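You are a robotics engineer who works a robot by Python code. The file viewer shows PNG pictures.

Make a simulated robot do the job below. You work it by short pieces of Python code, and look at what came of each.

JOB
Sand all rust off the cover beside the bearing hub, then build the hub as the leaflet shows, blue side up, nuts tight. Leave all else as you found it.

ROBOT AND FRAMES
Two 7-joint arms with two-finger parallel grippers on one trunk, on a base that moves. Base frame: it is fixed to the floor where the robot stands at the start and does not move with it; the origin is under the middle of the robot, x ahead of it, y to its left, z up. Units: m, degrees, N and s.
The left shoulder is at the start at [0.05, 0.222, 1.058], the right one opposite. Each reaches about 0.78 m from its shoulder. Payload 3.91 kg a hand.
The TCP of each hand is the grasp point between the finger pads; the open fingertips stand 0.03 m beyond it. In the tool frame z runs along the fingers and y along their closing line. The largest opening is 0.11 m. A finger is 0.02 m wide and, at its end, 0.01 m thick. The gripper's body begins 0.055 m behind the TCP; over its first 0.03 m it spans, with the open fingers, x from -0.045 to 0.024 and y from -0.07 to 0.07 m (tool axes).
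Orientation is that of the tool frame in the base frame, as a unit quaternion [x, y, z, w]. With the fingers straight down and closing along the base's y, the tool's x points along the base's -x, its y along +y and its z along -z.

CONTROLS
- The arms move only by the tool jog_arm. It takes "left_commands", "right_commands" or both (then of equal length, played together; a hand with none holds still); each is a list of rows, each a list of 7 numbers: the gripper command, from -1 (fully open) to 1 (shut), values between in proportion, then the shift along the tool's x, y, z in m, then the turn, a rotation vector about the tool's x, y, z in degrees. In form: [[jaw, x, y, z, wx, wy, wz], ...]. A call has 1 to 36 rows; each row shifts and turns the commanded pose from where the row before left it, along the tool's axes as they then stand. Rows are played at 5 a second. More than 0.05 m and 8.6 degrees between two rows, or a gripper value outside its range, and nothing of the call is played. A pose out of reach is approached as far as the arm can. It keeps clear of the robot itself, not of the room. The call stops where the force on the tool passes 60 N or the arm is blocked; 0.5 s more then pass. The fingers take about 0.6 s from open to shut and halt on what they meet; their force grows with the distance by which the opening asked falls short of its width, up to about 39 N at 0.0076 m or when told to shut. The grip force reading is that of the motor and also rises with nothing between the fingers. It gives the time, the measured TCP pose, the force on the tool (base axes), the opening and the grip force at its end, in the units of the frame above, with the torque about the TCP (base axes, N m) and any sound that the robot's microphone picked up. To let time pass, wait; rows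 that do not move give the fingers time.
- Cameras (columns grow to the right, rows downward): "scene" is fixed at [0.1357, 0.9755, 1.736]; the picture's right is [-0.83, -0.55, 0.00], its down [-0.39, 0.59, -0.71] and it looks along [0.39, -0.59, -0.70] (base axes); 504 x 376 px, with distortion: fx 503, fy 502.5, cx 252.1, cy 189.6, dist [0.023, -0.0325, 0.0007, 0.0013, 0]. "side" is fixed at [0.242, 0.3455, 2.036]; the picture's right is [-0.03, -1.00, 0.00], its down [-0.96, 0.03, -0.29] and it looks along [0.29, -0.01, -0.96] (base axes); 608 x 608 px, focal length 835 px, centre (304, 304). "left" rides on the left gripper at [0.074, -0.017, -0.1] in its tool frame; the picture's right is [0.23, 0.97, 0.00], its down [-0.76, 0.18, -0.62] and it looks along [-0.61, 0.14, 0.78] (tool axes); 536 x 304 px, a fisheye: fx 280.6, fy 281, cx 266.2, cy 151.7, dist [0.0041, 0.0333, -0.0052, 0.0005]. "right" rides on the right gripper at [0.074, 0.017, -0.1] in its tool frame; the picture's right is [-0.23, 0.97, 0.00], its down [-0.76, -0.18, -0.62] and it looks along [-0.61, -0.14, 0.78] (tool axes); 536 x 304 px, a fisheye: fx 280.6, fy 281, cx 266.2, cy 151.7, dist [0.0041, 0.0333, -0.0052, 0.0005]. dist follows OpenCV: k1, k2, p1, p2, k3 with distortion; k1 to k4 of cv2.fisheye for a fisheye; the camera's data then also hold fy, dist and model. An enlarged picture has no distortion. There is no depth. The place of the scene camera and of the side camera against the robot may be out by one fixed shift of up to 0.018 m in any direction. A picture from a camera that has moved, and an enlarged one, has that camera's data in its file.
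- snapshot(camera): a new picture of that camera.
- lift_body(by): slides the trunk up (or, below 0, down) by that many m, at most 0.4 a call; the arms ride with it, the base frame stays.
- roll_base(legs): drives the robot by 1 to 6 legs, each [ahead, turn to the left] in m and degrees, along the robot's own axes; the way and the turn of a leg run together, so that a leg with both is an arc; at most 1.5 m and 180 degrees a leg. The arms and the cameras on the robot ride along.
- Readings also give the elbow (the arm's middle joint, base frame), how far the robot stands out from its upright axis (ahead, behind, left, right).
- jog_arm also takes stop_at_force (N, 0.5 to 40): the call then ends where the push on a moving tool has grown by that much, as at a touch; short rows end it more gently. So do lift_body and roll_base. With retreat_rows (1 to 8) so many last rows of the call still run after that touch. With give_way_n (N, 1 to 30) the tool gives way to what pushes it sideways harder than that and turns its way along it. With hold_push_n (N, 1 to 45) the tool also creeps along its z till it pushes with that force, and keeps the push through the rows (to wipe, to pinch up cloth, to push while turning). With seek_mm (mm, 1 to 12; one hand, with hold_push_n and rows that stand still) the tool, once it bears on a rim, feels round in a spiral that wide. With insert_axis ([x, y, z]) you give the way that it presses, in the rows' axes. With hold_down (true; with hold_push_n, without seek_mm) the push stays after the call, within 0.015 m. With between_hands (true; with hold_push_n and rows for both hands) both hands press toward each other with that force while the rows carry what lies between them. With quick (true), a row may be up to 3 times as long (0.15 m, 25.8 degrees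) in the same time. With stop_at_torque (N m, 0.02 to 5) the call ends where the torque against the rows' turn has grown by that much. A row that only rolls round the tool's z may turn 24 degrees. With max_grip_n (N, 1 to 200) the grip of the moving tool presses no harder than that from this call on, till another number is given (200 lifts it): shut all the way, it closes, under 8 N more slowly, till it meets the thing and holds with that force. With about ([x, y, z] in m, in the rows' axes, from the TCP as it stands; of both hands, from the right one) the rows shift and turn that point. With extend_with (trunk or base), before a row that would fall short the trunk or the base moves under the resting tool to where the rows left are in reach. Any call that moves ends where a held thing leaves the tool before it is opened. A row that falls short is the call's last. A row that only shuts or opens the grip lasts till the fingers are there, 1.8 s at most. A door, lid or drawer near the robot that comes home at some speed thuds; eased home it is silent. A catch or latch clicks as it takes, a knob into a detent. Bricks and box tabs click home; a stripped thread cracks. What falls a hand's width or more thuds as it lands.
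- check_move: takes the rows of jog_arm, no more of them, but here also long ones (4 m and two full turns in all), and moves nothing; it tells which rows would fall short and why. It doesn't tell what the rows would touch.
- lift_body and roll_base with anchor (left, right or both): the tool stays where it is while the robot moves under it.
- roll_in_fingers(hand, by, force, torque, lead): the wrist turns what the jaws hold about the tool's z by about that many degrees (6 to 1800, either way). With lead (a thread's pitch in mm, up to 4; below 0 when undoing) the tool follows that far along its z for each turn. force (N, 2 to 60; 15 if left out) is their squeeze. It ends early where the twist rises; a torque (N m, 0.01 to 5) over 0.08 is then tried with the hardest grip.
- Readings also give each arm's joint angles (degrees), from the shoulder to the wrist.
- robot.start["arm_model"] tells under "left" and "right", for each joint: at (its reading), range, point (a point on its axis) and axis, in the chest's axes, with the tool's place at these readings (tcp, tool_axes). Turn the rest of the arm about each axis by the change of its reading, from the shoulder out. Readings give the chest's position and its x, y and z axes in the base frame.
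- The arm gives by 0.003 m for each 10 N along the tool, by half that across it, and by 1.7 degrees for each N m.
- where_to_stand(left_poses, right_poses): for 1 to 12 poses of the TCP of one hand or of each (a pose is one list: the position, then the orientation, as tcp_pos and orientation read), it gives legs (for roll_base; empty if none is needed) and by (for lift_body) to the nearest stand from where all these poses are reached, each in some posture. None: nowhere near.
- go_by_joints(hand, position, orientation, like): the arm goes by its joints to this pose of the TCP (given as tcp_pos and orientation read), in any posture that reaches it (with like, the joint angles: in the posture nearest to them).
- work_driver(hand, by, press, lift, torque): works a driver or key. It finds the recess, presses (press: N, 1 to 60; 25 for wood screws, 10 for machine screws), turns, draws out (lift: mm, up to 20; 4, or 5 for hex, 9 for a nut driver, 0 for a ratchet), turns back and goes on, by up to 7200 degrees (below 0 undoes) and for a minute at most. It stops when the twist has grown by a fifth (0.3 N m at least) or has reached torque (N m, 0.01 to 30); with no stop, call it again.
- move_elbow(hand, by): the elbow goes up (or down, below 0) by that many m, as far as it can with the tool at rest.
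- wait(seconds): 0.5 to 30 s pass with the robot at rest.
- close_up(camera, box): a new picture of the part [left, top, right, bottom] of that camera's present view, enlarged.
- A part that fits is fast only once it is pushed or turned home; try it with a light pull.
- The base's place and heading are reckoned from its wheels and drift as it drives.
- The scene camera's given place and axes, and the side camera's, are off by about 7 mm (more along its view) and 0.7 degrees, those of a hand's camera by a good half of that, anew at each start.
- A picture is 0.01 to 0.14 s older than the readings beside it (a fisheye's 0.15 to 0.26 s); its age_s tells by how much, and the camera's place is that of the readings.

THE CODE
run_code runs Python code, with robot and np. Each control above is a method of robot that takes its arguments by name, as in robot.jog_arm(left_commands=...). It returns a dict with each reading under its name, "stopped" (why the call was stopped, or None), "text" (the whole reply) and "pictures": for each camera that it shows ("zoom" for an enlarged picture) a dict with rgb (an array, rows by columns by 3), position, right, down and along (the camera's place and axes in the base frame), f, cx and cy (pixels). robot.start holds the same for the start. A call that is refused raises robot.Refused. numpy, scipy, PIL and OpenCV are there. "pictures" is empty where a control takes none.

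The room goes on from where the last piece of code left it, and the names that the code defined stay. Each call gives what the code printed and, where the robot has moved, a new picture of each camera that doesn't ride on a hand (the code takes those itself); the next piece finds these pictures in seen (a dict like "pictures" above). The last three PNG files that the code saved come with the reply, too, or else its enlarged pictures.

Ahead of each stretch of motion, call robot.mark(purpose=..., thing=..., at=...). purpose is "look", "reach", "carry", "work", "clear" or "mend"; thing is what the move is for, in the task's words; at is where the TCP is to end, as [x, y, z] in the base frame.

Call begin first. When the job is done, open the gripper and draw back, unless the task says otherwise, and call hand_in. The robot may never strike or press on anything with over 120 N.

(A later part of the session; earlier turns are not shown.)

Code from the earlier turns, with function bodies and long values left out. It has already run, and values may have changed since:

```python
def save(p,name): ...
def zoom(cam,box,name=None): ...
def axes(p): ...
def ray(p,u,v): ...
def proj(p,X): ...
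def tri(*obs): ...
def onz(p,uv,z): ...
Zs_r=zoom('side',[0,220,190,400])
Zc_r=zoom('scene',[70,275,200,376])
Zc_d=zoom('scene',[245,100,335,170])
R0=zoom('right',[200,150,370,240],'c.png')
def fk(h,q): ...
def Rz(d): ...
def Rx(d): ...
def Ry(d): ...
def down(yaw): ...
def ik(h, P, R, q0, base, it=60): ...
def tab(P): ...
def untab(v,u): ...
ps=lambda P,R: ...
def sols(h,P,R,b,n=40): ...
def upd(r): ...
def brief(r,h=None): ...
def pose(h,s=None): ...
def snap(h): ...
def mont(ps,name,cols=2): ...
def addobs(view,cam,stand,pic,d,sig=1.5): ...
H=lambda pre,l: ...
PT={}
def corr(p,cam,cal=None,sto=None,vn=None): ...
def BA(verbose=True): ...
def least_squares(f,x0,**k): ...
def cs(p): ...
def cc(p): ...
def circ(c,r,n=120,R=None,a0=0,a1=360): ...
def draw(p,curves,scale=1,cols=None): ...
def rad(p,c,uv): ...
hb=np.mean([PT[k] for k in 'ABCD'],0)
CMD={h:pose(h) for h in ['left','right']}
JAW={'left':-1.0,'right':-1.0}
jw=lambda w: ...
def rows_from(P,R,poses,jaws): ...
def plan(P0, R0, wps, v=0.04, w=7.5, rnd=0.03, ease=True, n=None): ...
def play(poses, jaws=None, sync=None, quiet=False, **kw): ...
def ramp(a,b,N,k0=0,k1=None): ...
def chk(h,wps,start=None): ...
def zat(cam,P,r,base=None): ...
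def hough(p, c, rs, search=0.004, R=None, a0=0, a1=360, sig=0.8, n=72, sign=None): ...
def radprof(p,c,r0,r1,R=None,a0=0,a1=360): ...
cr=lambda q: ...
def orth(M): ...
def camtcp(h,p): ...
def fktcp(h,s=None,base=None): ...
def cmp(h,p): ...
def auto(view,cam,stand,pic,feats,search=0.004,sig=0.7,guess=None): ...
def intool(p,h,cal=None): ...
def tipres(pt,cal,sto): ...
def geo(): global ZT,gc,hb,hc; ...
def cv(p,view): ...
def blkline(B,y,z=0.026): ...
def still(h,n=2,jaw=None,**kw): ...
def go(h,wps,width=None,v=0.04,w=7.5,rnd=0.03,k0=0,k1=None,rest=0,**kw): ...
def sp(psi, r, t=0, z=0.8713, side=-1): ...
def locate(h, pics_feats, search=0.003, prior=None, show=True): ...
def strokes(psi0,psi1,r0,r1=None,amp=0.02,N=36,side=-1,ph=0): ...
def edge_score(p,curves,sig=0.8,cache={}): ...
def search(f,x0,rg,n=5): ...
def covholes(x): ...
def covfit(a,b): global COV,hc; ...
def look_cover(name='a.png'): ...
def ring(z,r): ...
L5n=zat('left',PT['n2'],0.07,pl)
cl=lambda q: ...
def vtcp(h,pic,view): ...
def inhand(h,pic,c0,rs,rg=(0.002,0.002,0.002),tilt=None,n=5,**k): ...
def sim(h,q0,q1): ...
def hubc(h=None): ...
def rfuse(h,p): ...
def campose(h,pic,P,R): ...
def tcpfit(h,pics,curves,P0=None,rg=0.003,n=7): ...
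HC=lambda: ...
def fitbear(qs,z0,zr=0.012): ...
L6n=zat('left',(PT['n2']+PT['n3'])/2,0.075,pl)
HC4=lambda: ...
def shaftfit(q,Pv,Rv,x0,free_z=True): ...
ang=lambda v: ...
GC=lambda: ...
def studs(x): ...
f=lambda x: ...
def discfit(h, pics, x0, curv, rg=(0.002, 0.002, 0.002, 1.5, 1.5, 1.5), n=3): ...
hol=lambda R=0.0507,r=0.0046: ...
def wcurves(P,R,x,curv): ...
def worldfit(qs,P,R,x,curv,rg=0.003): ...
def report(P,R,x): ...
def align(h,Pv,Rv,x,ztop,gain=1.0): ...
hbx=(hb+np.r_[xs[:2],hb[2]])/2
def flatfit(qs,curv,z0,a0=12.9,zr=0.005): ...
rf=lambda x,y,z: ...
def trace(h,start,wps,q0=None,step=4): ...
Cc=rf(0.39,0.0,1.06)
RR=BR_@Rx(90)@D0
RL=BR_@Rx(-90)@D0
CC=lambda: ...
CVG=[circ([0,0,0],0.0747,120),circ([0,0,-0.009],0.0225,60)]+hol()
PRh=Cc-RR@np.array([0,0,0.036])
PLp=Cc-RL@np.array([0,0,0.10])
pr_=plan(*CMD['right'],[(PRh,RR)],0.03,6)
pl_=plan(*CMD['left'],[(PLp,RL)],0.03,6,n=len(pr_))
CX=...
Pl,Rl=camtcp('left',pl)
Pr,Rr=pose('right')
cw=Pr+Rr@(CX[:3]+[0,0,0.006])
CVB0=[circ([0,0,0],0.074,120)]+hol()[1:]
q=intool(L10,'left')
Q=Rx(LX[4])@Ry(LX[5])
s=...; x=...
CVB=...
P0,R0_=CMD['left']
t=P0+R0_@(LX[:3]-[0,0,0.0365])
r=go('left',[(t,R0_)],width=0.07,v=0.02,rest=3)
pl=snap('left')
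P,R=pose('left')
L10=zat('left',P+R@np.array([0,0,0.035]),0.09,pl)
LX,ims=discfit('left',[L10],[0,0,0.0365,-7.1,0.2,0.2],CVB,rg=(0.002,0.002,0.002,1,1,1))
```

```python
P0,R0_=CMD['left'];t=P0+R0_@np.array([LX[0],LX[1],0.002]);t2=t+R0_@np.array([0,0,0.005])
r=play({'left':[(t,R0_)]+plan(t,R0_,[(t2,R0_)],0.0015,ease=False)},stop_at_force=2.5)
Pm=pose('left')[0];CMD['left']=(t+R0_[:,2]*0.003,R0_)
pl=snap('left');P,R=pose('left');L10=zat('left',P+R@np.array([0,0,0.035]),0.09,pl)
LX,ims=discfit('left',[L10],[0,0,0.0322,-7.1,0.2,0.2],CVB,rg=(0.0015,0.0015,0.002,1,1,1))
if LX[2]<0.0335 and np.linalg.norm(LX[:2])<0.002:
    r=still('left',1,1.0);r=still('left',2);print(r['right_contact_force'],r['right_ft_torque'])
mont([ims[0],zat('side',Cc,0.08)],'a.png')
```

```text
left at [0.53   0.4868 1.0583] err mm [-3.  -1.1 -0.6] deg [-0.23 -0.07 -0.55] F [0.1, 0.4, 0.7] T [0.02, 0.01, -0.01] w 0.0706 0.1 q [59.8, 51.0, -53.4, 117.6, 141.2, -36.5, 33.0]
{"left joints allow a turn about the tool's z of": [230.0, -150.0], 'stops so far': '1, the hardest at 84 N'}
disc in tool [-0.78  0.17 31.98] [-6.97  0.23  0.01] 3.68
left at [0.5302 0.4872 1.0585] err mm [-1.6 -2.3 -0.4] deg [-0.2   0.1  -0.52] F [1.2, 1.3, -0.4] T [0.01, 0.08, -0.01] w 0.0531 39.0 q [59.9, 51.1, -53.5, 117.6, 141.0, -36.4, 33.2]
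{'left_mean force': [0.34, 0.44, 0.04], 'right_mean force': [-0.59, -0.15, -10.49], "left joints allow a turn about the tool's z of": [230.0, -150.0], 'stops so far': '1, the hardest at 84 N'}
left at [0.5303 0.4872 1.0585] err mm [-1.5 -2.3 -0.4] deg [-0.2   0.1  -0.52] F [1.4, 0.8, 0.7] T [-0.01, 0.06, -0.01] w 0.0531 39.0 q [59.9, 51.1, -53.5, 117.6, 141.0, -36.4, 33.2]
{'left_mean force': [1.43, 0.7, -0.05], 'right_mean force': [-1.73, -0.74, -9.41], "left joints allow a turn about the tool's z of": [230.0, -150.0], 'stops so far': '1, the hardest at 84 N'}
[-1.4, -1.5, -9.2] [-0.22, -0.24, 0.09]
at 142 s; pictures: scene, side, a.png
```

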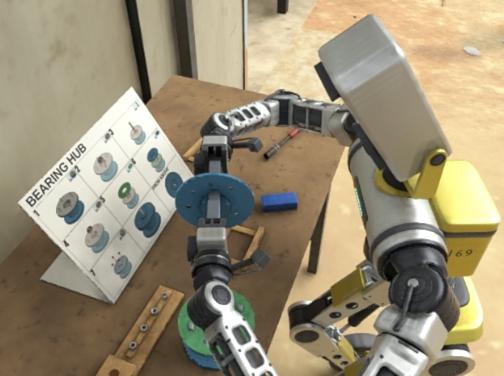

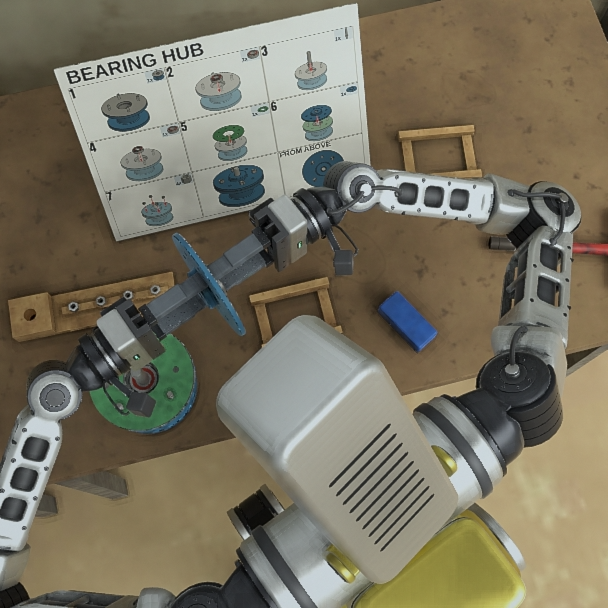

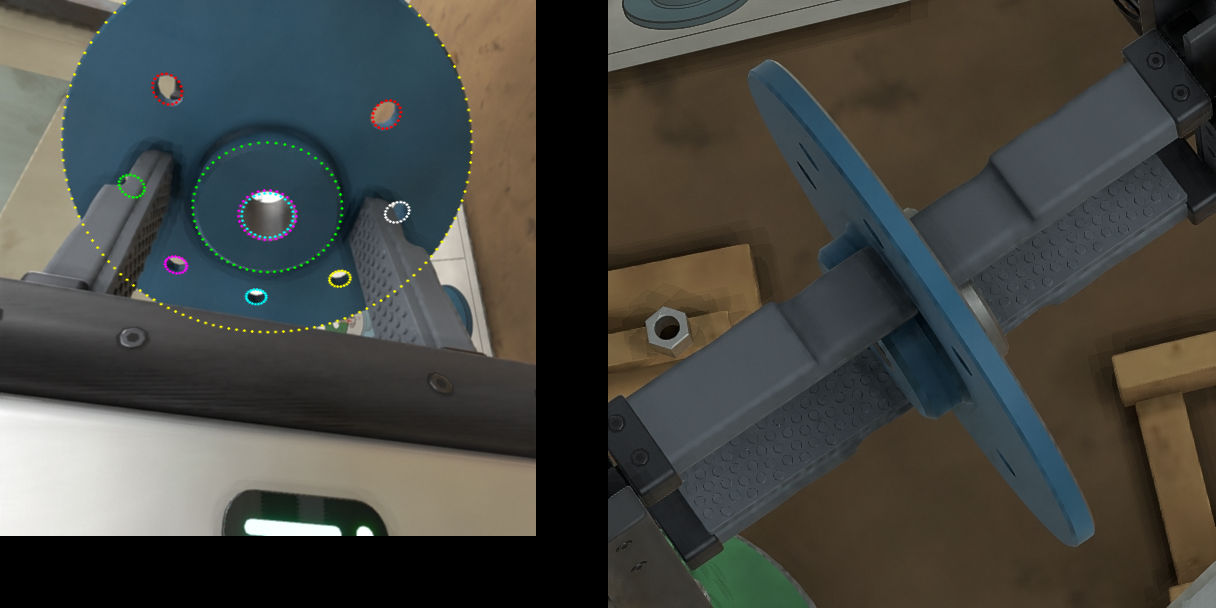

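```python
P0,R0_=CMD['right'];t=P0-R0_[:,2]*0.07
robot.mark(purpose='clear',thing='cover',at=[float(v) for v in t])
ps_=[(P0,R0_)]*3+plan(P0,R0_,[(t,R0_)],0.03)
r=play({'right':ps_+[ps_[-1]]},{'right':jw(0.065)});print(r['left_contact_force'],r['left_ft_torque'],r['left_gripper_width'])
pl=snap('left');P,R=pose('left');L10=zat('left',P+R@np.array([0,0,0.035]),0.09,pl)
LX,ims=discfit('left',[L10],LX,CVB,rg=(0.001,0.001,0.001,1,1,1))
mont([ims[0],zat('side',Cc,0.08)],'a.png')
print('T junction',tri((cc(Zc_d),(326,125)),(cv(R0,'R0'),(118,305))),'far end',onz(cc(Zc_d),(237,82),0.809),'near end',onz(cv(R0,'R0'),(73,216),0.809))
```

```text
right at [0.6122 0.3769 1.0584] err mm [ 0.1  0.1 -1.6] deg [-0.1   0.05 -0.11] F [0.2, -0.3, -0.2] T [0.0, -0.05, 0.01] w 0.0648 0.0 q [48.5, 60.1, -39.1, 115.5, -31.0, 48.9, -153.1]
{"right joints allow a turn about the tool's z of": [360.0, -50.0], 'stops so far': '1, the hardest at 84 N'}
[0.3, 0.0, -5.3] [0.28, 0.25, -0.01] 0.0531
disc in tool [-0.06 -0.2  30.81] [-6.91  0.41 -0.11] 3.87
T junction (array([ 0.683 , -0.1449,  0.8129]), [0.7, 0.7]) far end [ 0.7496 -0.1572  0.809 ] near end [ 0.6126 -0.1482  0.809 ]
at 145 s; pictures: scene, side, a.png
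```

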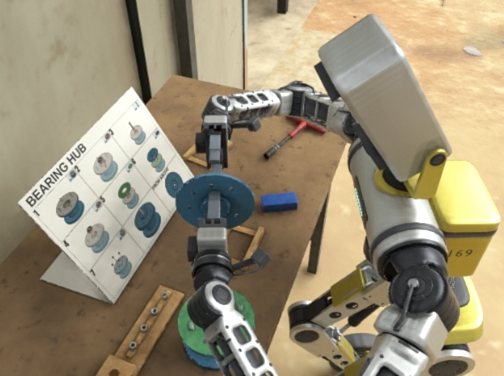

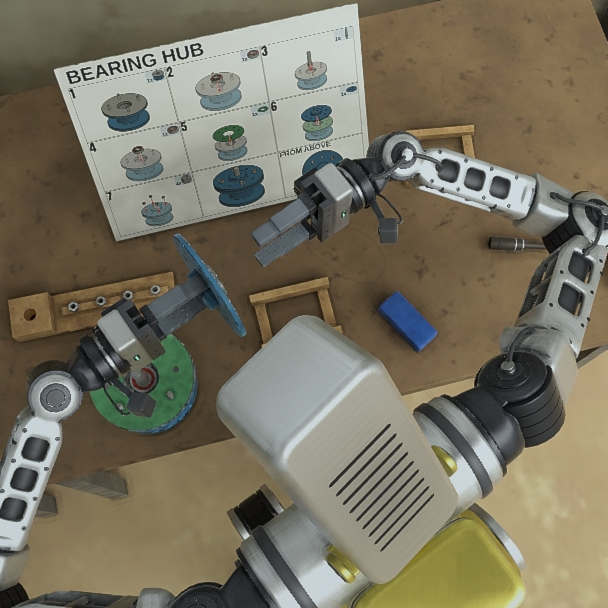

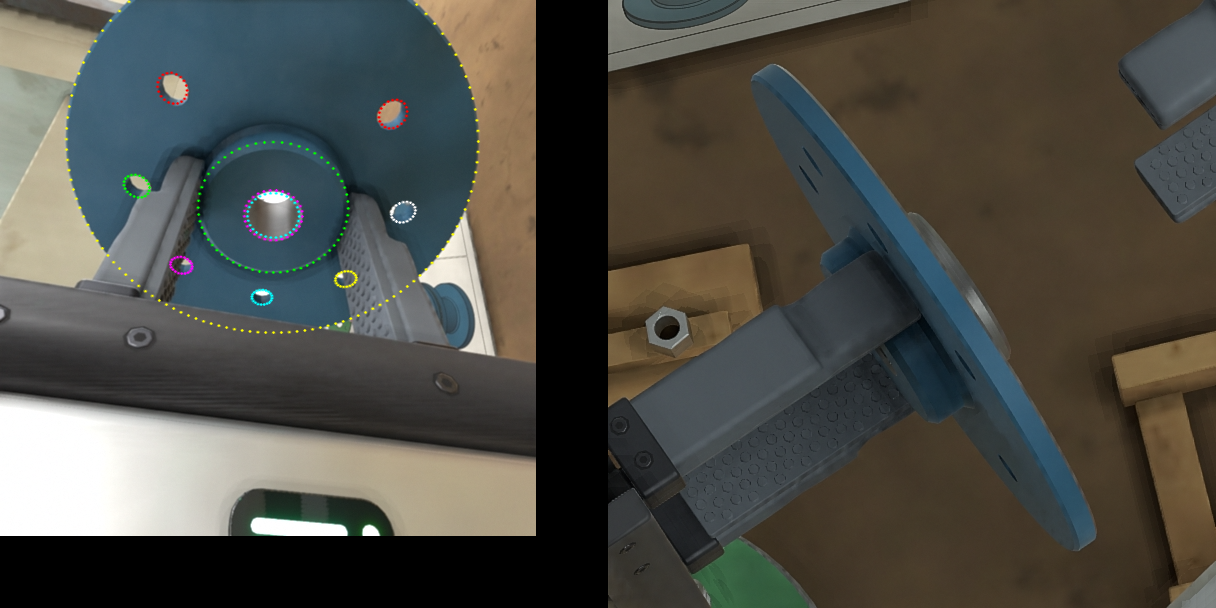

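```python
DT=PT['dtip'].copy();DB=np.array([0.681,-0.1527,0.809]);dax=(DT-DB);dax[2]=0;dax/=np.linalg.norm(dax);DA=ang(dax);print(DA,np.linalg.norm(DT-DB))
DG=DB+dax*0.066
def horiz(az,xup):
    z=Rz(az)[:,0];x=np.array([0,0,1. if xup else -1.]);return np.array([x,np.cross(z,x),z]).T
pre=(np.r_[DG[:2],0.93],down(DA-180))
qg=trace('right',CMD['right'],[pre],step=8)
for cz in(1.0595,1.2):
  BASE=(0.2333,0.236,35.6,cz)
  for az in(20,50,80,110):
    print('chest',cz,'az',az)
    trace('right',pre,[(rf(0.42,-0.06,1.02),horiz(az,False))],q0=qg,step=14)
BASE=(0.2333,0.236,35.6,1.0595)
```

```text
85.77344360296206 0.2002250828683924
   [0.614 0.364 1.056] [  48.   64.  -39.  118.  -30.   47. -151.] 0.0 [ 0.65 -0.06  0.98]
   [0.63  0.264 1.028] [  38.  106.  -40.  132.   -5.   37. -154.] 0.0 [ 0.55 -0.17  1.12]
   [0.646 0.164 1.   ] [  38.  135.  -51.  136.   -0.   40. -144.] 0.0 [ 0.44 -0.16  1.22]
   [0.662 0.064 0.972] [  41.  144.  -57.  132.  -24.   46. -111.] 0.0 [ 0.4  -0.15  1.24]
   [ 0.678 -0.037  0.944] [ 33. 145. -59. 124. -44.  53. -84.] 0.0 [ 0.41 -0.14  1.26]
   [ 0.686 -0.087  0.93 ] [ 22. 145. -60. 118. -47.  53. -77.] 0.0 [ 0.45 -0.11  1.28]
chest 1.0595 az 20
   [ 0.684 -0.072  0.933] [ 25. 145. -57. 122. -54.  53. -71.] 0.0 [ 0.44 -0.12  1.28]
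   [0.652 0.142 0.97 ] [ -5. 146.  15. 144. -94.  71. -10.] 0.0699 [ 0.53 -0.02  1.31]
   [0.621 0.355 1.007] [ -61.  147.   65.  143. -137.  115.  -35.] 0.0775 [0.68 0.1  1.18]
   [0.61  0.432 1.02 ] [ -66.  147.   68.  138. -160.  115.  -61.] 0.1098 [0.68 0.11 1.16]
chest 1.0595 az 50
   [ 0.684 -0.074  0.932] [ 26. 145. -58. 122. -53.  53. -72.] 0.0 [ 0.44 -0.12  1.28]
   [0.657 0.113 0.965] [  21.  146.  -17.  144. -102.   49.  -28.] 0.1092 [ 0.45 -0.1   1.29]
   [0.629 0.299 0.997] [ -57.  147.   57.  144. -147.  110.  -25.] 0.0847 [0.67 0.09 1.19]
   [0.61  0.432 1.02 ] [ -59.  147.   60.  144. -164.   90.  -61.] 0.063 [0.67 0.1  1.18]
chest 1.0595 az 80
   [ 0.684 -0.075  0.932] [ 26. 145. -59. 122. -52.  53. -74.] 0.0 [ 0.43 -0.12  1.28]
   [0.66  0.09  0.961] [  42.  146.  -45.  144. -100.   34.  -52.] 0.1017 [ 0.39 -0.15  1.25]
   [0.636 0.255 0.989] [ 138.  101. -143.  144. -164.   59.  -68.] 0.1737 [ 0.56 -0.17  1.02]
   [0.611 0.42  1.018] [  33.   49.  -40.  142. -164.   40. -131.] 0.0001 [ 0.63 -0.02  0.9 ]
   [0.61  0.432 1.02 ] [  40.   51.  -46.  140. -164.   36. -131.] 0.0 [ 0.64 -0.02  0.92]
chest 1.0595 az 110
   [ 0.684 -0.074  0.932] [ 19. 145. -57. 118. -45.  56. -72.] 0.0 [ 0.46 -0.1   1.29]
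   [0.658 0.103 0.963] [-15. 145. -23. 107.  -8.  83. -28.] 0.0 [ 0.57 -0.01  1.29]
   [0.632 0.28  0.994] [-32. 145.  -5. 108.  34.  81.  11.] 0.0 [0.62 0.03 1.25]
   [0.61  0.432 1.02 ] [-43. 145.  19. 121.  83.  52.  19.] 0.0 [0.65 0.06 1.23]
chest 1.2 az 20
   [ 0.684 -0.072  0.933] [ -20.  139.  -56.  122.  -17.   11. -101.] 0.0 [ 0.59 -0.04  1.4 ]
   [0.652 0.142 0.97 ] [ -55.  147.   16.  144.   47.  -83. -153.] 0.0475 [0.67 0.08 1.33]
   [0.621 0.355 1.007] [ -66.  147.   38.  142.   33. -115. -172.] 0.2192 [0.69 0.1  1.29]
   [0.61  0.432 1.02 ] [ -66.  147.   33.  139.   21. -115. -172.] 0.3289 [0.69 0.1  1.29]
chest 1.2 az 50
   [ 0.684 -0.074  0.932] [ -19.  138.  -57.  121.  -15.   11. -104.] 0.0 [ 0.59 -0.04  1.4 ]
   [0.657 0.113 0.965] [ -45.  147.  -11.  144.   15.  -68. -141.] 0.087 [0.65 0.06 1.36]
   [0.629 0.299 0.997] [ -66.  147.   20.  144.    1. -112. -172.] 0.146 [0.69 0.1  1.29]
   [0.61  0.432 1.02 ] [ -66.  147.   12.  136.  -27. -107. -172.] 0.288 [0.69 0.09 1.28]
chest 1.2 az 80
   [ 0.684 -0.075  0.932] [ -18.  138.  -58.  121.  -14.   12. -106.] 0.0 [ 0.59 -0.04  1.4 ]
   [0.66  0.09  0.961] [ -38.  144.  -35.  144.  -21.  -60. -128.] 0.0741 [0.64 0.02 1.37]
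   [0.636 0.255 0.989] [ -66.  147.    2.  144.  -30. -101. -172.] 0.063 [0.69 0.09 1.28]
   [0.611 0.42  1.018] [ -64.  147.   10.  123.  -64.  -74. -172.] 0.1472 [0.69 0.09 1.29]
   [0.61  0.432 1.02 ] [ -64.  147.   12.  121.  -67.  -70. -172.] 0.1461 [0.69 0.09 1.29]
chest 1.2 az 110
   [ 0.684 -0.074  0.932] [ -23.  139.  -55.  117.   -8.   19. -104.] 0.0 [ 0.6  -0.03  1.39]
   [0.658 0.103 0.963] [-43. 145. -21. 105.   0.  63. -43.] 0.0 [0.65 0.04 1.36]
   [0.632 0.28  0.994] [-60. 145.   1. 100.  35.  75.  -6.] 0.0 [0.68 0.07 1.3 ]
   [0.61  0.432 1.02 ] [-66. 147.  20. 112.  82.  59.   3.] 0.0275 [0.69 0.1  1.29]
at 145 s; pictures: none, as the robot has not moved
```

```python
YC=192.9-180+LX[3];Rp=down(YC);print(YC)
tg=hbx-Rp@LX[:3];tg[2]=0.975
robot.mark(purpose='carry',thing='cover',at=[float(tg[0]),float(tg[1]),0.911])
pl_=plan(*CMD['left'],[(tg+[0,0,0.03],Rp),(tg,Rp)],0.025,6,rnd=0.015)
pr_=plan(*CMD['right'],[([0.70,0.21,0.98],down(-10))],0.03,7)
r=robot.check_move(right_commands=rows_from(*CMD['right'],pr_+[pr_[-1]]*(len(pl_)-len(pr_)),[JAW['right']]*len(pl_)),left_commands=rows_from(*CMD['left'],pl_,[1]*len(pl_)));print(r['text'],len(pl_),len(pr_))
if 'every row' in r['text']:
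    r=play({'left':pl_+[pl_[-1]]*3,'right':pr_})
    pl=snap('left');P,R=pose('left');cw=P+R@LX[:3];L10=zat('left',cw,0.09,pl);Zc=zat('scene',cw-[0,0,0.02],0.095);Zs=zat('side',cw-[0,0,0.02],0.09)
    LX,ims=discfit('left',[L10],LX,CVB,rg=(0.001,0.001,0.001,1,1,1))
    Pv,Rv,im2=worldfit([cc(Zc),cs(Zs)],CMD['left'][0],rfuse('left',pl),LX,CVB);print((Pv-CMD['left'][0])*1000);report(Pv,Rv,LX)
    mont(ims+im2,'a.png',3)
```

```text
5.990825651004088
every row is in reach 19 16
left at [0.472  0.5711 0.9717] err mm [-0.6 -2.8 -3.3] deg [-0.34 -0.13 -0.49] F [0.1, 0.7, -4.5] T [-0.04, 0.03, -0.01] w 0.0531 39.0 q [99.4, 39.6, -80.8, 111.0, 102.5, -101.2, 43.2]
right at [0.6988 0.209  0.9794] err mm [-1.2 -1.  -0.6] deg [-0.11  0.01 -0.1 ] F [0.4, 1.1, 0.1] T [0.01, 0.01, -0.01] w 0.0648 0.0 q [88.1, 67.5, -64.7, 117.1, -79.3, 111.4, -82.9]
{'left_mean force': [0.05, 0.02, -5.38], 'right_mean force': [0.27, 0.17, -0.21], "left joints allow a turn about the tool's z of": [210.0, -130.0], "right joints allow a turn about the tool's z of": [250.0, -90.0], 'stops so far': '1, the hardest at 84 N'}
disc in tool [ 0.   -0.33 30.74] [-6.84  0.35 -0.28] 3.74
[ 0.0316 -2.0915 -3.8358]
disc - hub mm [-0.06 -2.46 70.72] angle err -0.42 tilt [ 0.43 -0.58]
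at 149 s; pictures: scene, side, a.png
```

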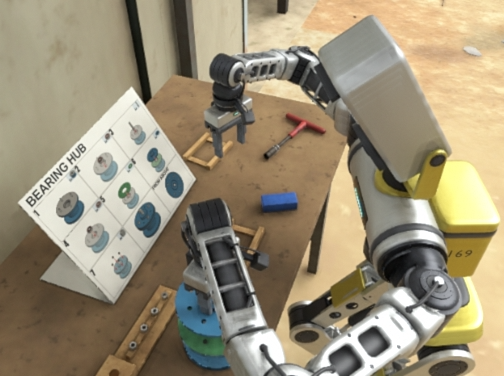

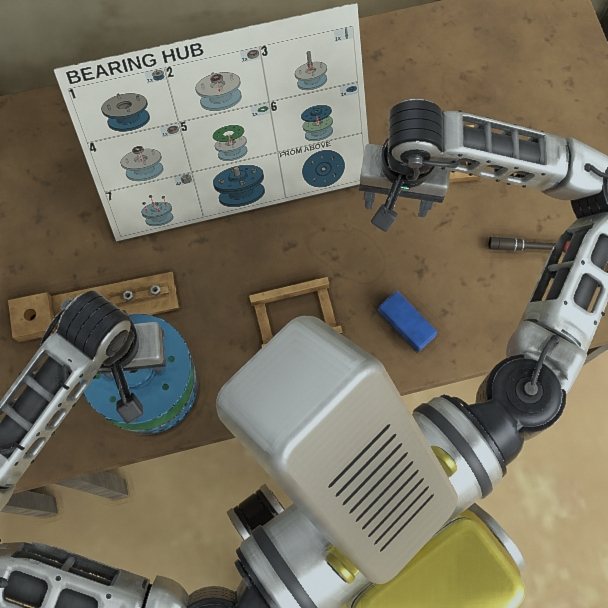

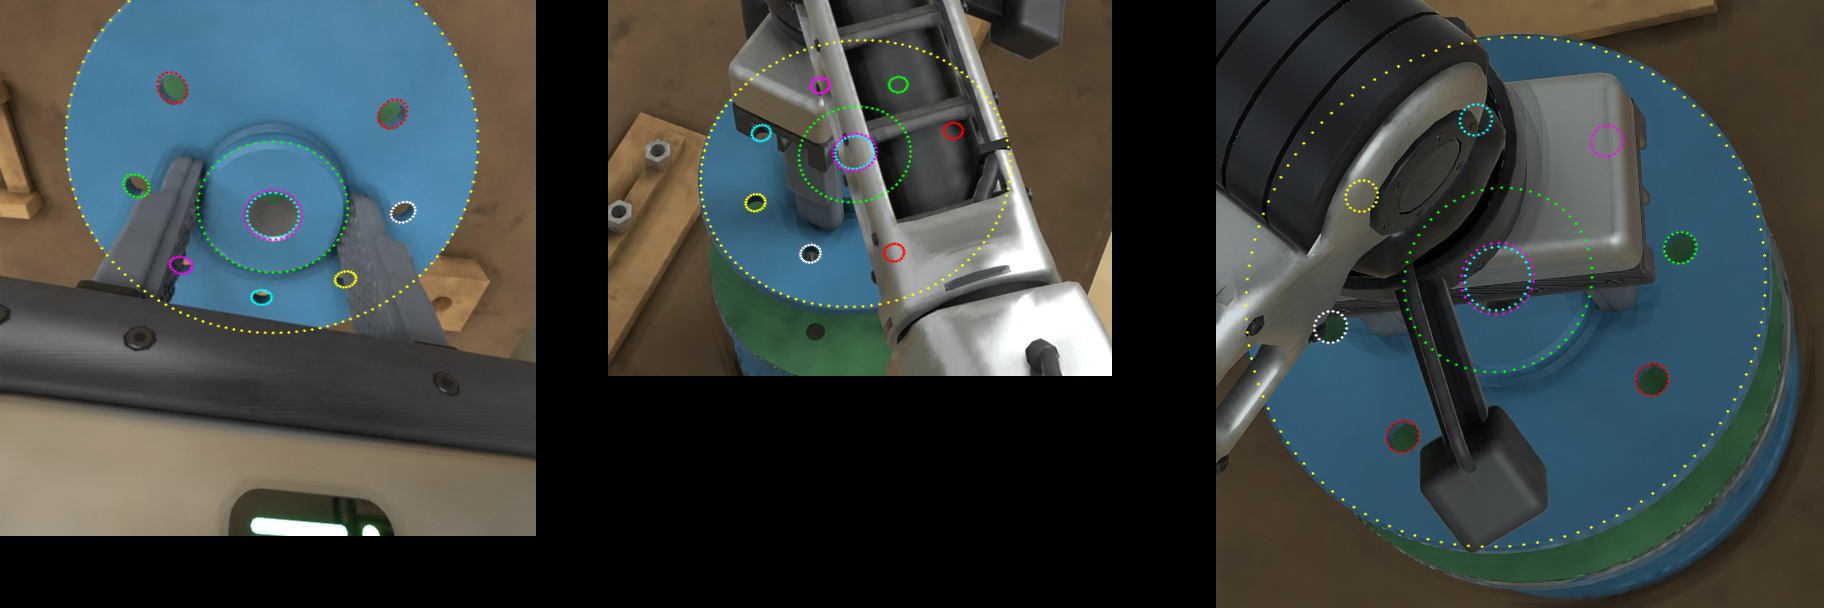

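```python
Pn,Rn=align('left',Pv,Rv,LX,0.9005);Rn=Rx(0.34)@Ry(0.13)@Rn
Pn=np.r_[hbx[:2],0.9005]-Rz(0.42)@Rx(0.34)@Ry(0.13)@Rv@LX[:3]
p1=np.r_[Pn[:2],Pv[2]-0.002]
ps_=[(p1,Rn)]*2+plan(p1,Rn,[(Pn,Rn)],0.005,ease=False)
r=play({'left':ps_+[ps_[-1]]*3},stop_at_force=6)
def lookL():
    global LX
    pl=snap('left');P,R=pose('left');cw=P+R@LX[:3];L10=zat('left',cw,0.09,pl);Zc=zat('scene',cw-[0,0,0.01],0.09);Zs=zat('side',cw-[0,0,0.01],0.085)
    LX,ims=discfit('left',[L10],LX,CVB,rg=(0.0005,0.0005,0.0005,0.5,0.5,0.5))
    Pv,Rv,im2=worldfit([cc(Zc),cs(Zs)],CMD['left'][0],rfuse('left',pl),LX,CVB);print((Pv-CMD['left'][0])*1000);report(Pv,Rv,LX)
    mont([L10,Zc,Zs],'a.png',3);return Pv,Rv
Pv,Rv=lookL()
```

```text
disc - hub mm [-0.06 -2.46 70.72] angle err -0.42 tilt [ 0.43 -0.58]
left at [0.4721 0.5735 0.9322] err mm [-0.5 -0.5  1. ] deg [-0.13  0.23 -0.45] F [0.2, 0.1, -4.4] T [0.02, 0.0, -0.04] w 0.0531 39.3 q [95.1, 40.5, -83.3, 113.0, 97.5, -97.9, 43.6]
{'left_mean force': [-0.21, -0.04, -5.08], 'right_mean force': [-0.14, 0.07, -0.17], "left joints allow a turn about the tool's z of": [210.0, -130.0], 'stops so far': '1, the hardest at 84 N'}
disc in tool [ 0.06 -0.32 30.59] [-6.85  0.34 -0.42] 3.41
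[ 0.1493 -0.0761  0.2329]
disc - hub mm [-0.13 -0.11 31.18] angle err 0.09 tilt [ 0.21 -0.09]
at 152 s; pictures: scene, side, a.png
```

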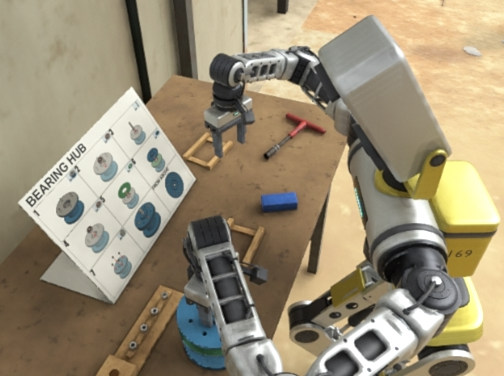

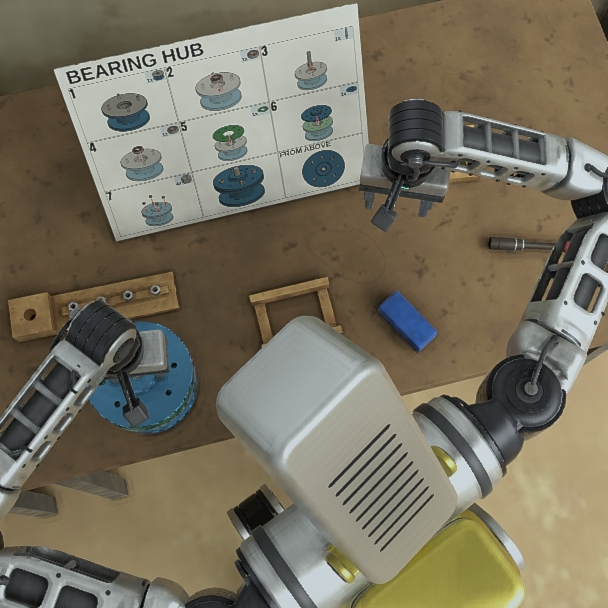

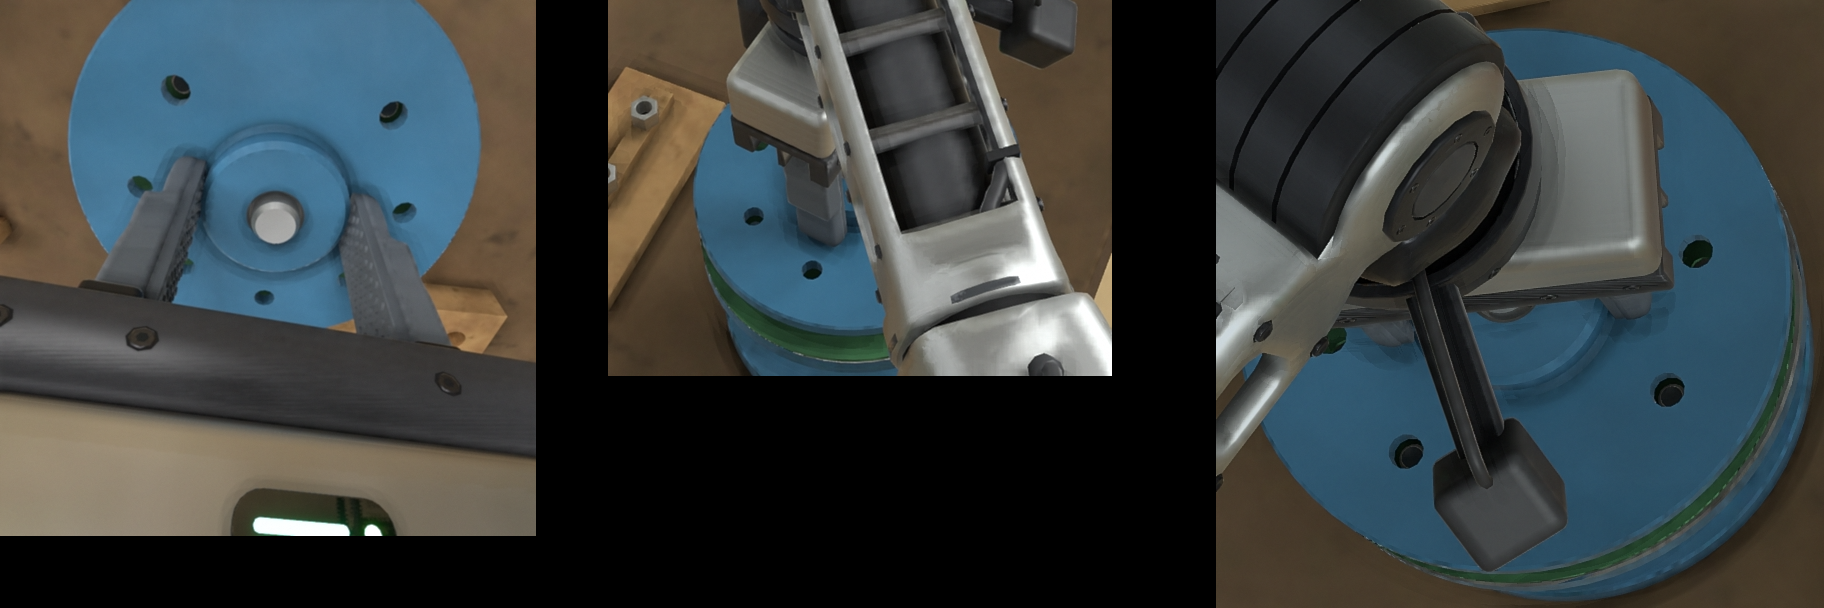

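```python
Rn=CMD['left'][1];CMD['left']=(Pv,Rn)
ps_=plan(Pv,Rn,[(np.r_[Pv[:2],0.903],Rn)],0.003,ease=False)
r=play({'left':ps_},stop_at_force=14)
Pv,Rv=lookL()
```

```text
left at [0.4723 0.5739 0.9104] err mm [-0.5 -0.   7.4] deg [-0.23 -0.12 -0.34] F [-2.4, 3.9, 6.4] T [-0.09, 0.12, -0.07] w 0.0531 38.9 q [92.6, 40.9, -84.5, 113.7, 94.6, -96.0, 43.5]
{"left joints allow a turn about the tool's z of": [210.0, -130.0], 'stops so far': '1, the hardest at 84 N'}
disc in tool [ 0.18 -0.25 30.51] [-6.69  0.45 -0.38] 3.22
[ 0.5687 -0.1802  6.1207]
disc - hub mm [ 0.4  -0.24  8.91] angle err -0.76 tilt [ 0.35 -0.23]
at 154 s; pictures: scene, side, a.png
```

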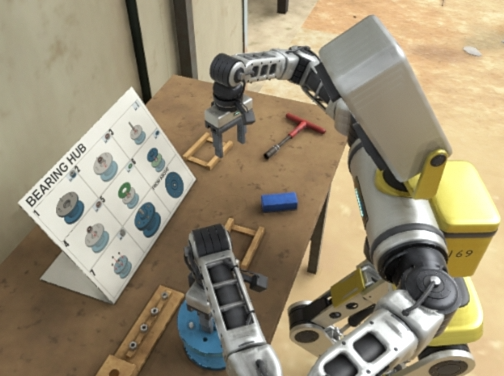

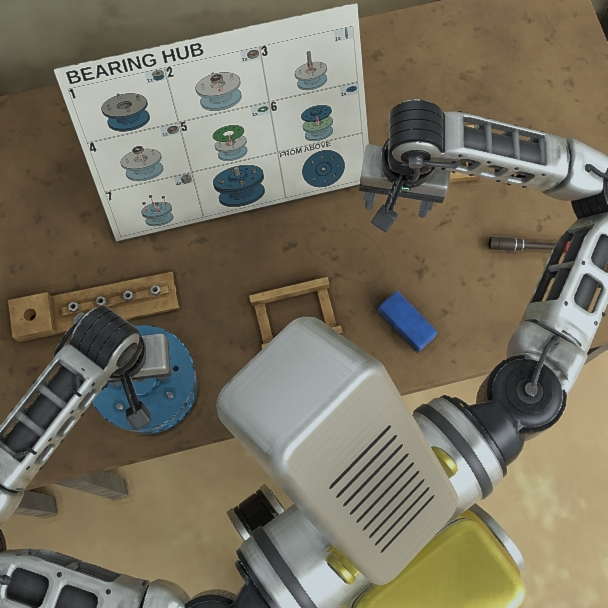

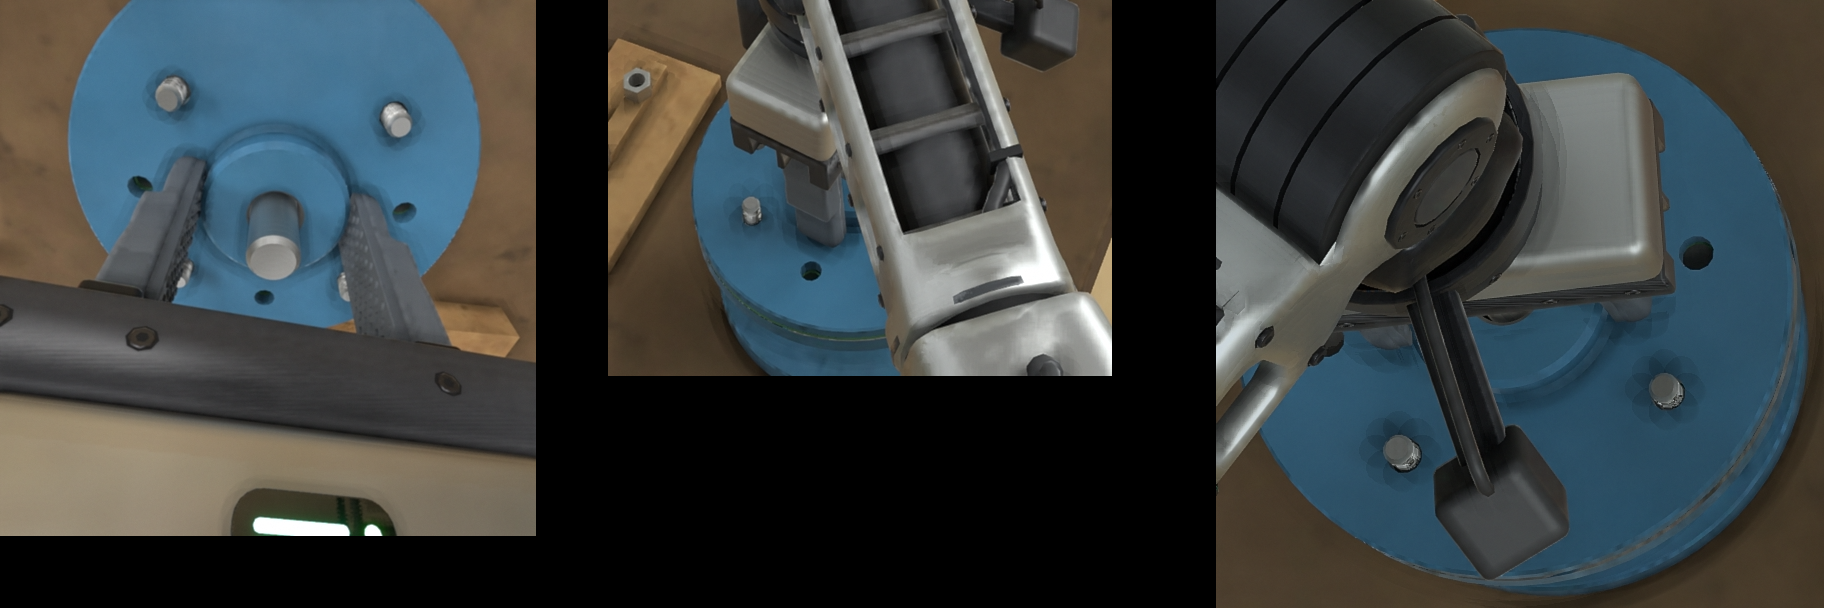

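```python
def hexa(c,af,a,n=8,frac=0.8):
    # six straight edges of a hexagon, a = direction of a flat's normal
    out=[];s=af/np.sqrt(3)
    for k in range(6):
        Q=Rz(a+60*k);out.append(np.array(c)+np.array([[af/2,t,0] for t in np.linspace(-s/2*frac,s/2*frac,n)])@Q.T)
    return out
NUT={}
ims=[]
for k in['n1','n2','n3','n4']:
    qs=[cs(Zs_r),cc(Zc_r),cv(L6n,'L6')]
    x,s=search(lambda x:sum(edge_score(q,hexa(PT[k],x[1],x[0])) for q in qs),[30,0.013],[30,0.001],13)
    NUT[k]=x[0]%60;print(k,PT[k],x,s)
Zn=zat('scene',PT['n2'],0.03);Zn2=zat('side',PT['n1'],0.03)
mont([draw(cc(Zn),hexa(PT['n2'],0.013,NUT['n2'],4)+hexa(PT['n2']-[0,0,0.008],0.013,NUT['n2'],4),2,[(255,255,0)]*6+[(0,255,255)]*6),draw(cv(L5n,'L5'),hexa(PT['n2'],0.013,NUT['n2'],4)+hexa(PT['n2']-[0,0,0.008],0.013,NUT['n2'],4),2,[(255,255,0)]*6+[(0,255,255)]*6)],'a.png')
save(Zn2,'b.png')
```

```text
n1 [0.6189 0.5683 0.8271] [40.8287  0.0131] 17.09487353571215
n2 [0.6104 0.6095 0.8271] [41.4077  0.0131] 18.68839623055073
n3 [0.6019 0.6505 0.827 ] [41.9237  0.0131] 19.733476841021776
n4 [0.5935 0.6916 0.8271] [41.6269  0.0132] 20.055628017574616
at 154 s; pictures: b.png
```

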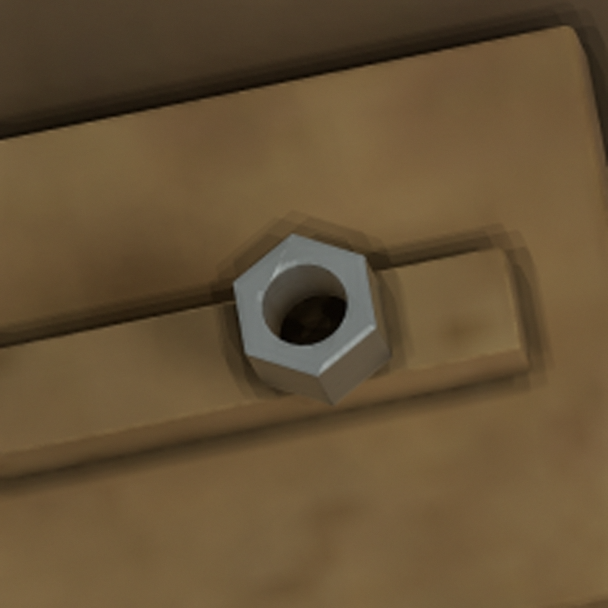

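View /workdir/runs/start0/a.png

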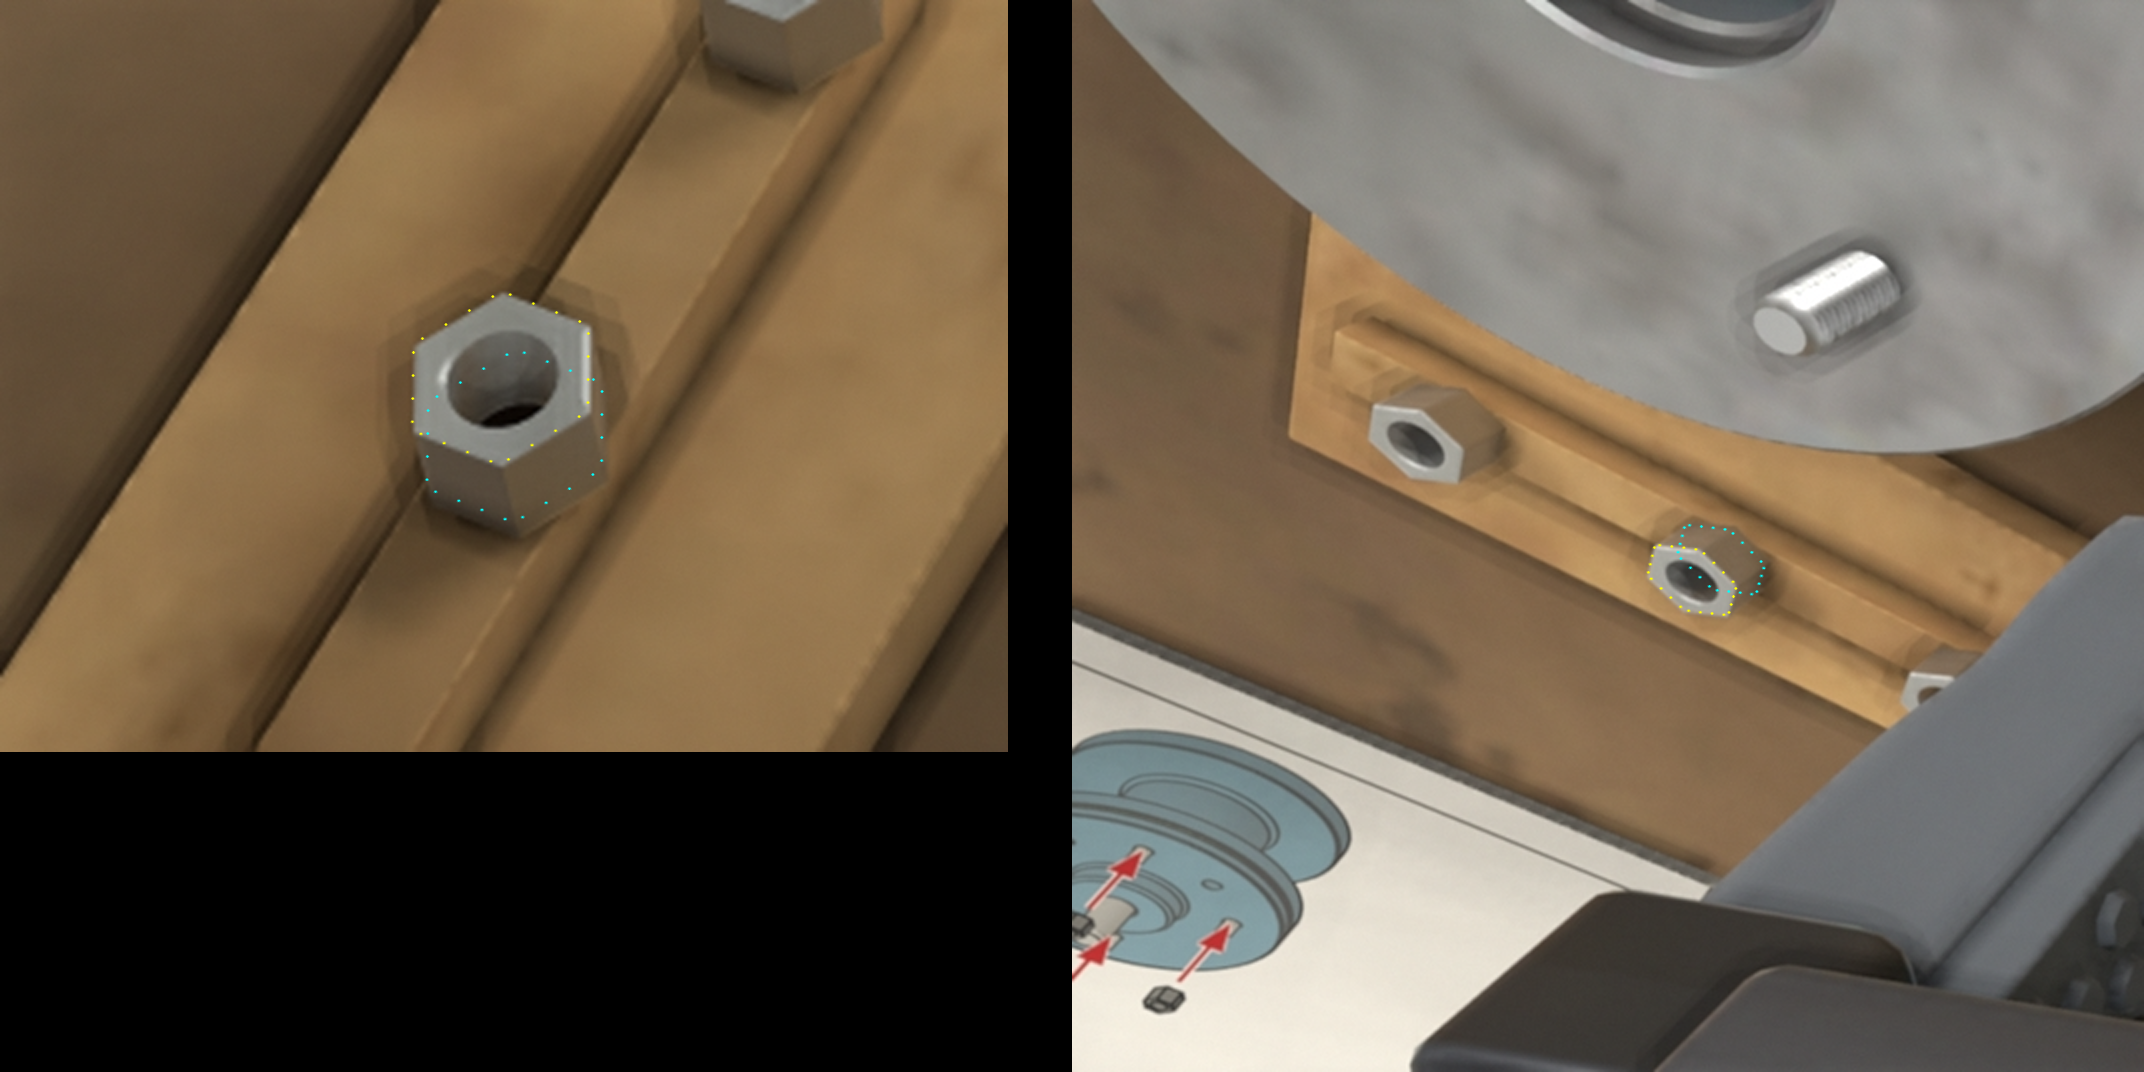

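```python
CMD['left']=(np.r_[Pv[:2],0.903],CMD['left'][1])
robot.mark(purpose='work',thing='press the cover home',at=[float(v) for v in Pv])
r=still('left',4,hold_push_n=18)
Pm=pose('left')[0];Rl=CMD['left'][1]
F=r['left_contact_force'][2];print(F)
CMD['left']=(np.r_[Pv[:2],0.9095-0.0003*(F+5)-0.003],Rl)
YN=71.5;n1=PT['n1']
robot.mark(purpose='reach',thing='first nut',at=[float(n1[0]),float(n1[1]),0.8505])
P1=np.r_[Pv[:2],0.9095]
pl_=[(P1,Rl)]*3+plan(P1,Rl,[(P1+[0,0,0.055],Rl),([0.585,0.57,0.95],down(60)),([n1[0],n1[1],0.885],down(YN))],0.03,rnd=0.015)
r=play({'left':pl_+[pl_[-1]]*3},{'left':[1]+[jw(0.066)]*8+ramp(jw(0.066),jw(0.028),4)})
pl=snap('left');Ln=zat('left',n1,0.03,pl);Zc=zat('scene',hb+[0,0,0.01],0.085);Zs=zat('side',hb+[0,0,0.01],0.085)
mont([Ln,Zc,Zs],'a.png',3)
```

```text
left at [0.4722 0.5739 0.9103] err mm [-1.2  0.2  7.3] deg [ 0.02 -0.34 -0.45] F [-4.9, 3.7, 18.7] T [-0.01, 0.09, -0.12] w 0.0531 39.3 q [92.5, 41.0, -84.4, 113.8, 94.3, -95.9, 43.5]
{'left_mean force': [-3.81, 4.21, 15.12], 'right_mean force': [-0.15, -0.18, 0.1], "left joints allow a turn about the tool's z of": [210.0, -130.0], 'stops so far': '1, the hardest at 84 N'}
18.7
left at [0.6191 0.5678 0.8855] err mm [ 0.2 -0.5  0.5] deg [-0.28 -0.2  -0.3 ] F [0.7, -0.5, 0.7] T [0.0, -0.01, 0.02] w 0.0284 0.0 q [91.7, 15.5, -89.5, 74.8, 91.6, -91.0, 95.0]
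{'left_mean force': [0.01, -0.07, 0.0], 'right_mean force': [-0.01, 0.09, 0.28], "left joints allow a turn about the tool's z of": [260.0, -80.0], 'stops so far': '1, the hardest at 84 N'}
at 160 s; pictures: scene, side, a.png
```

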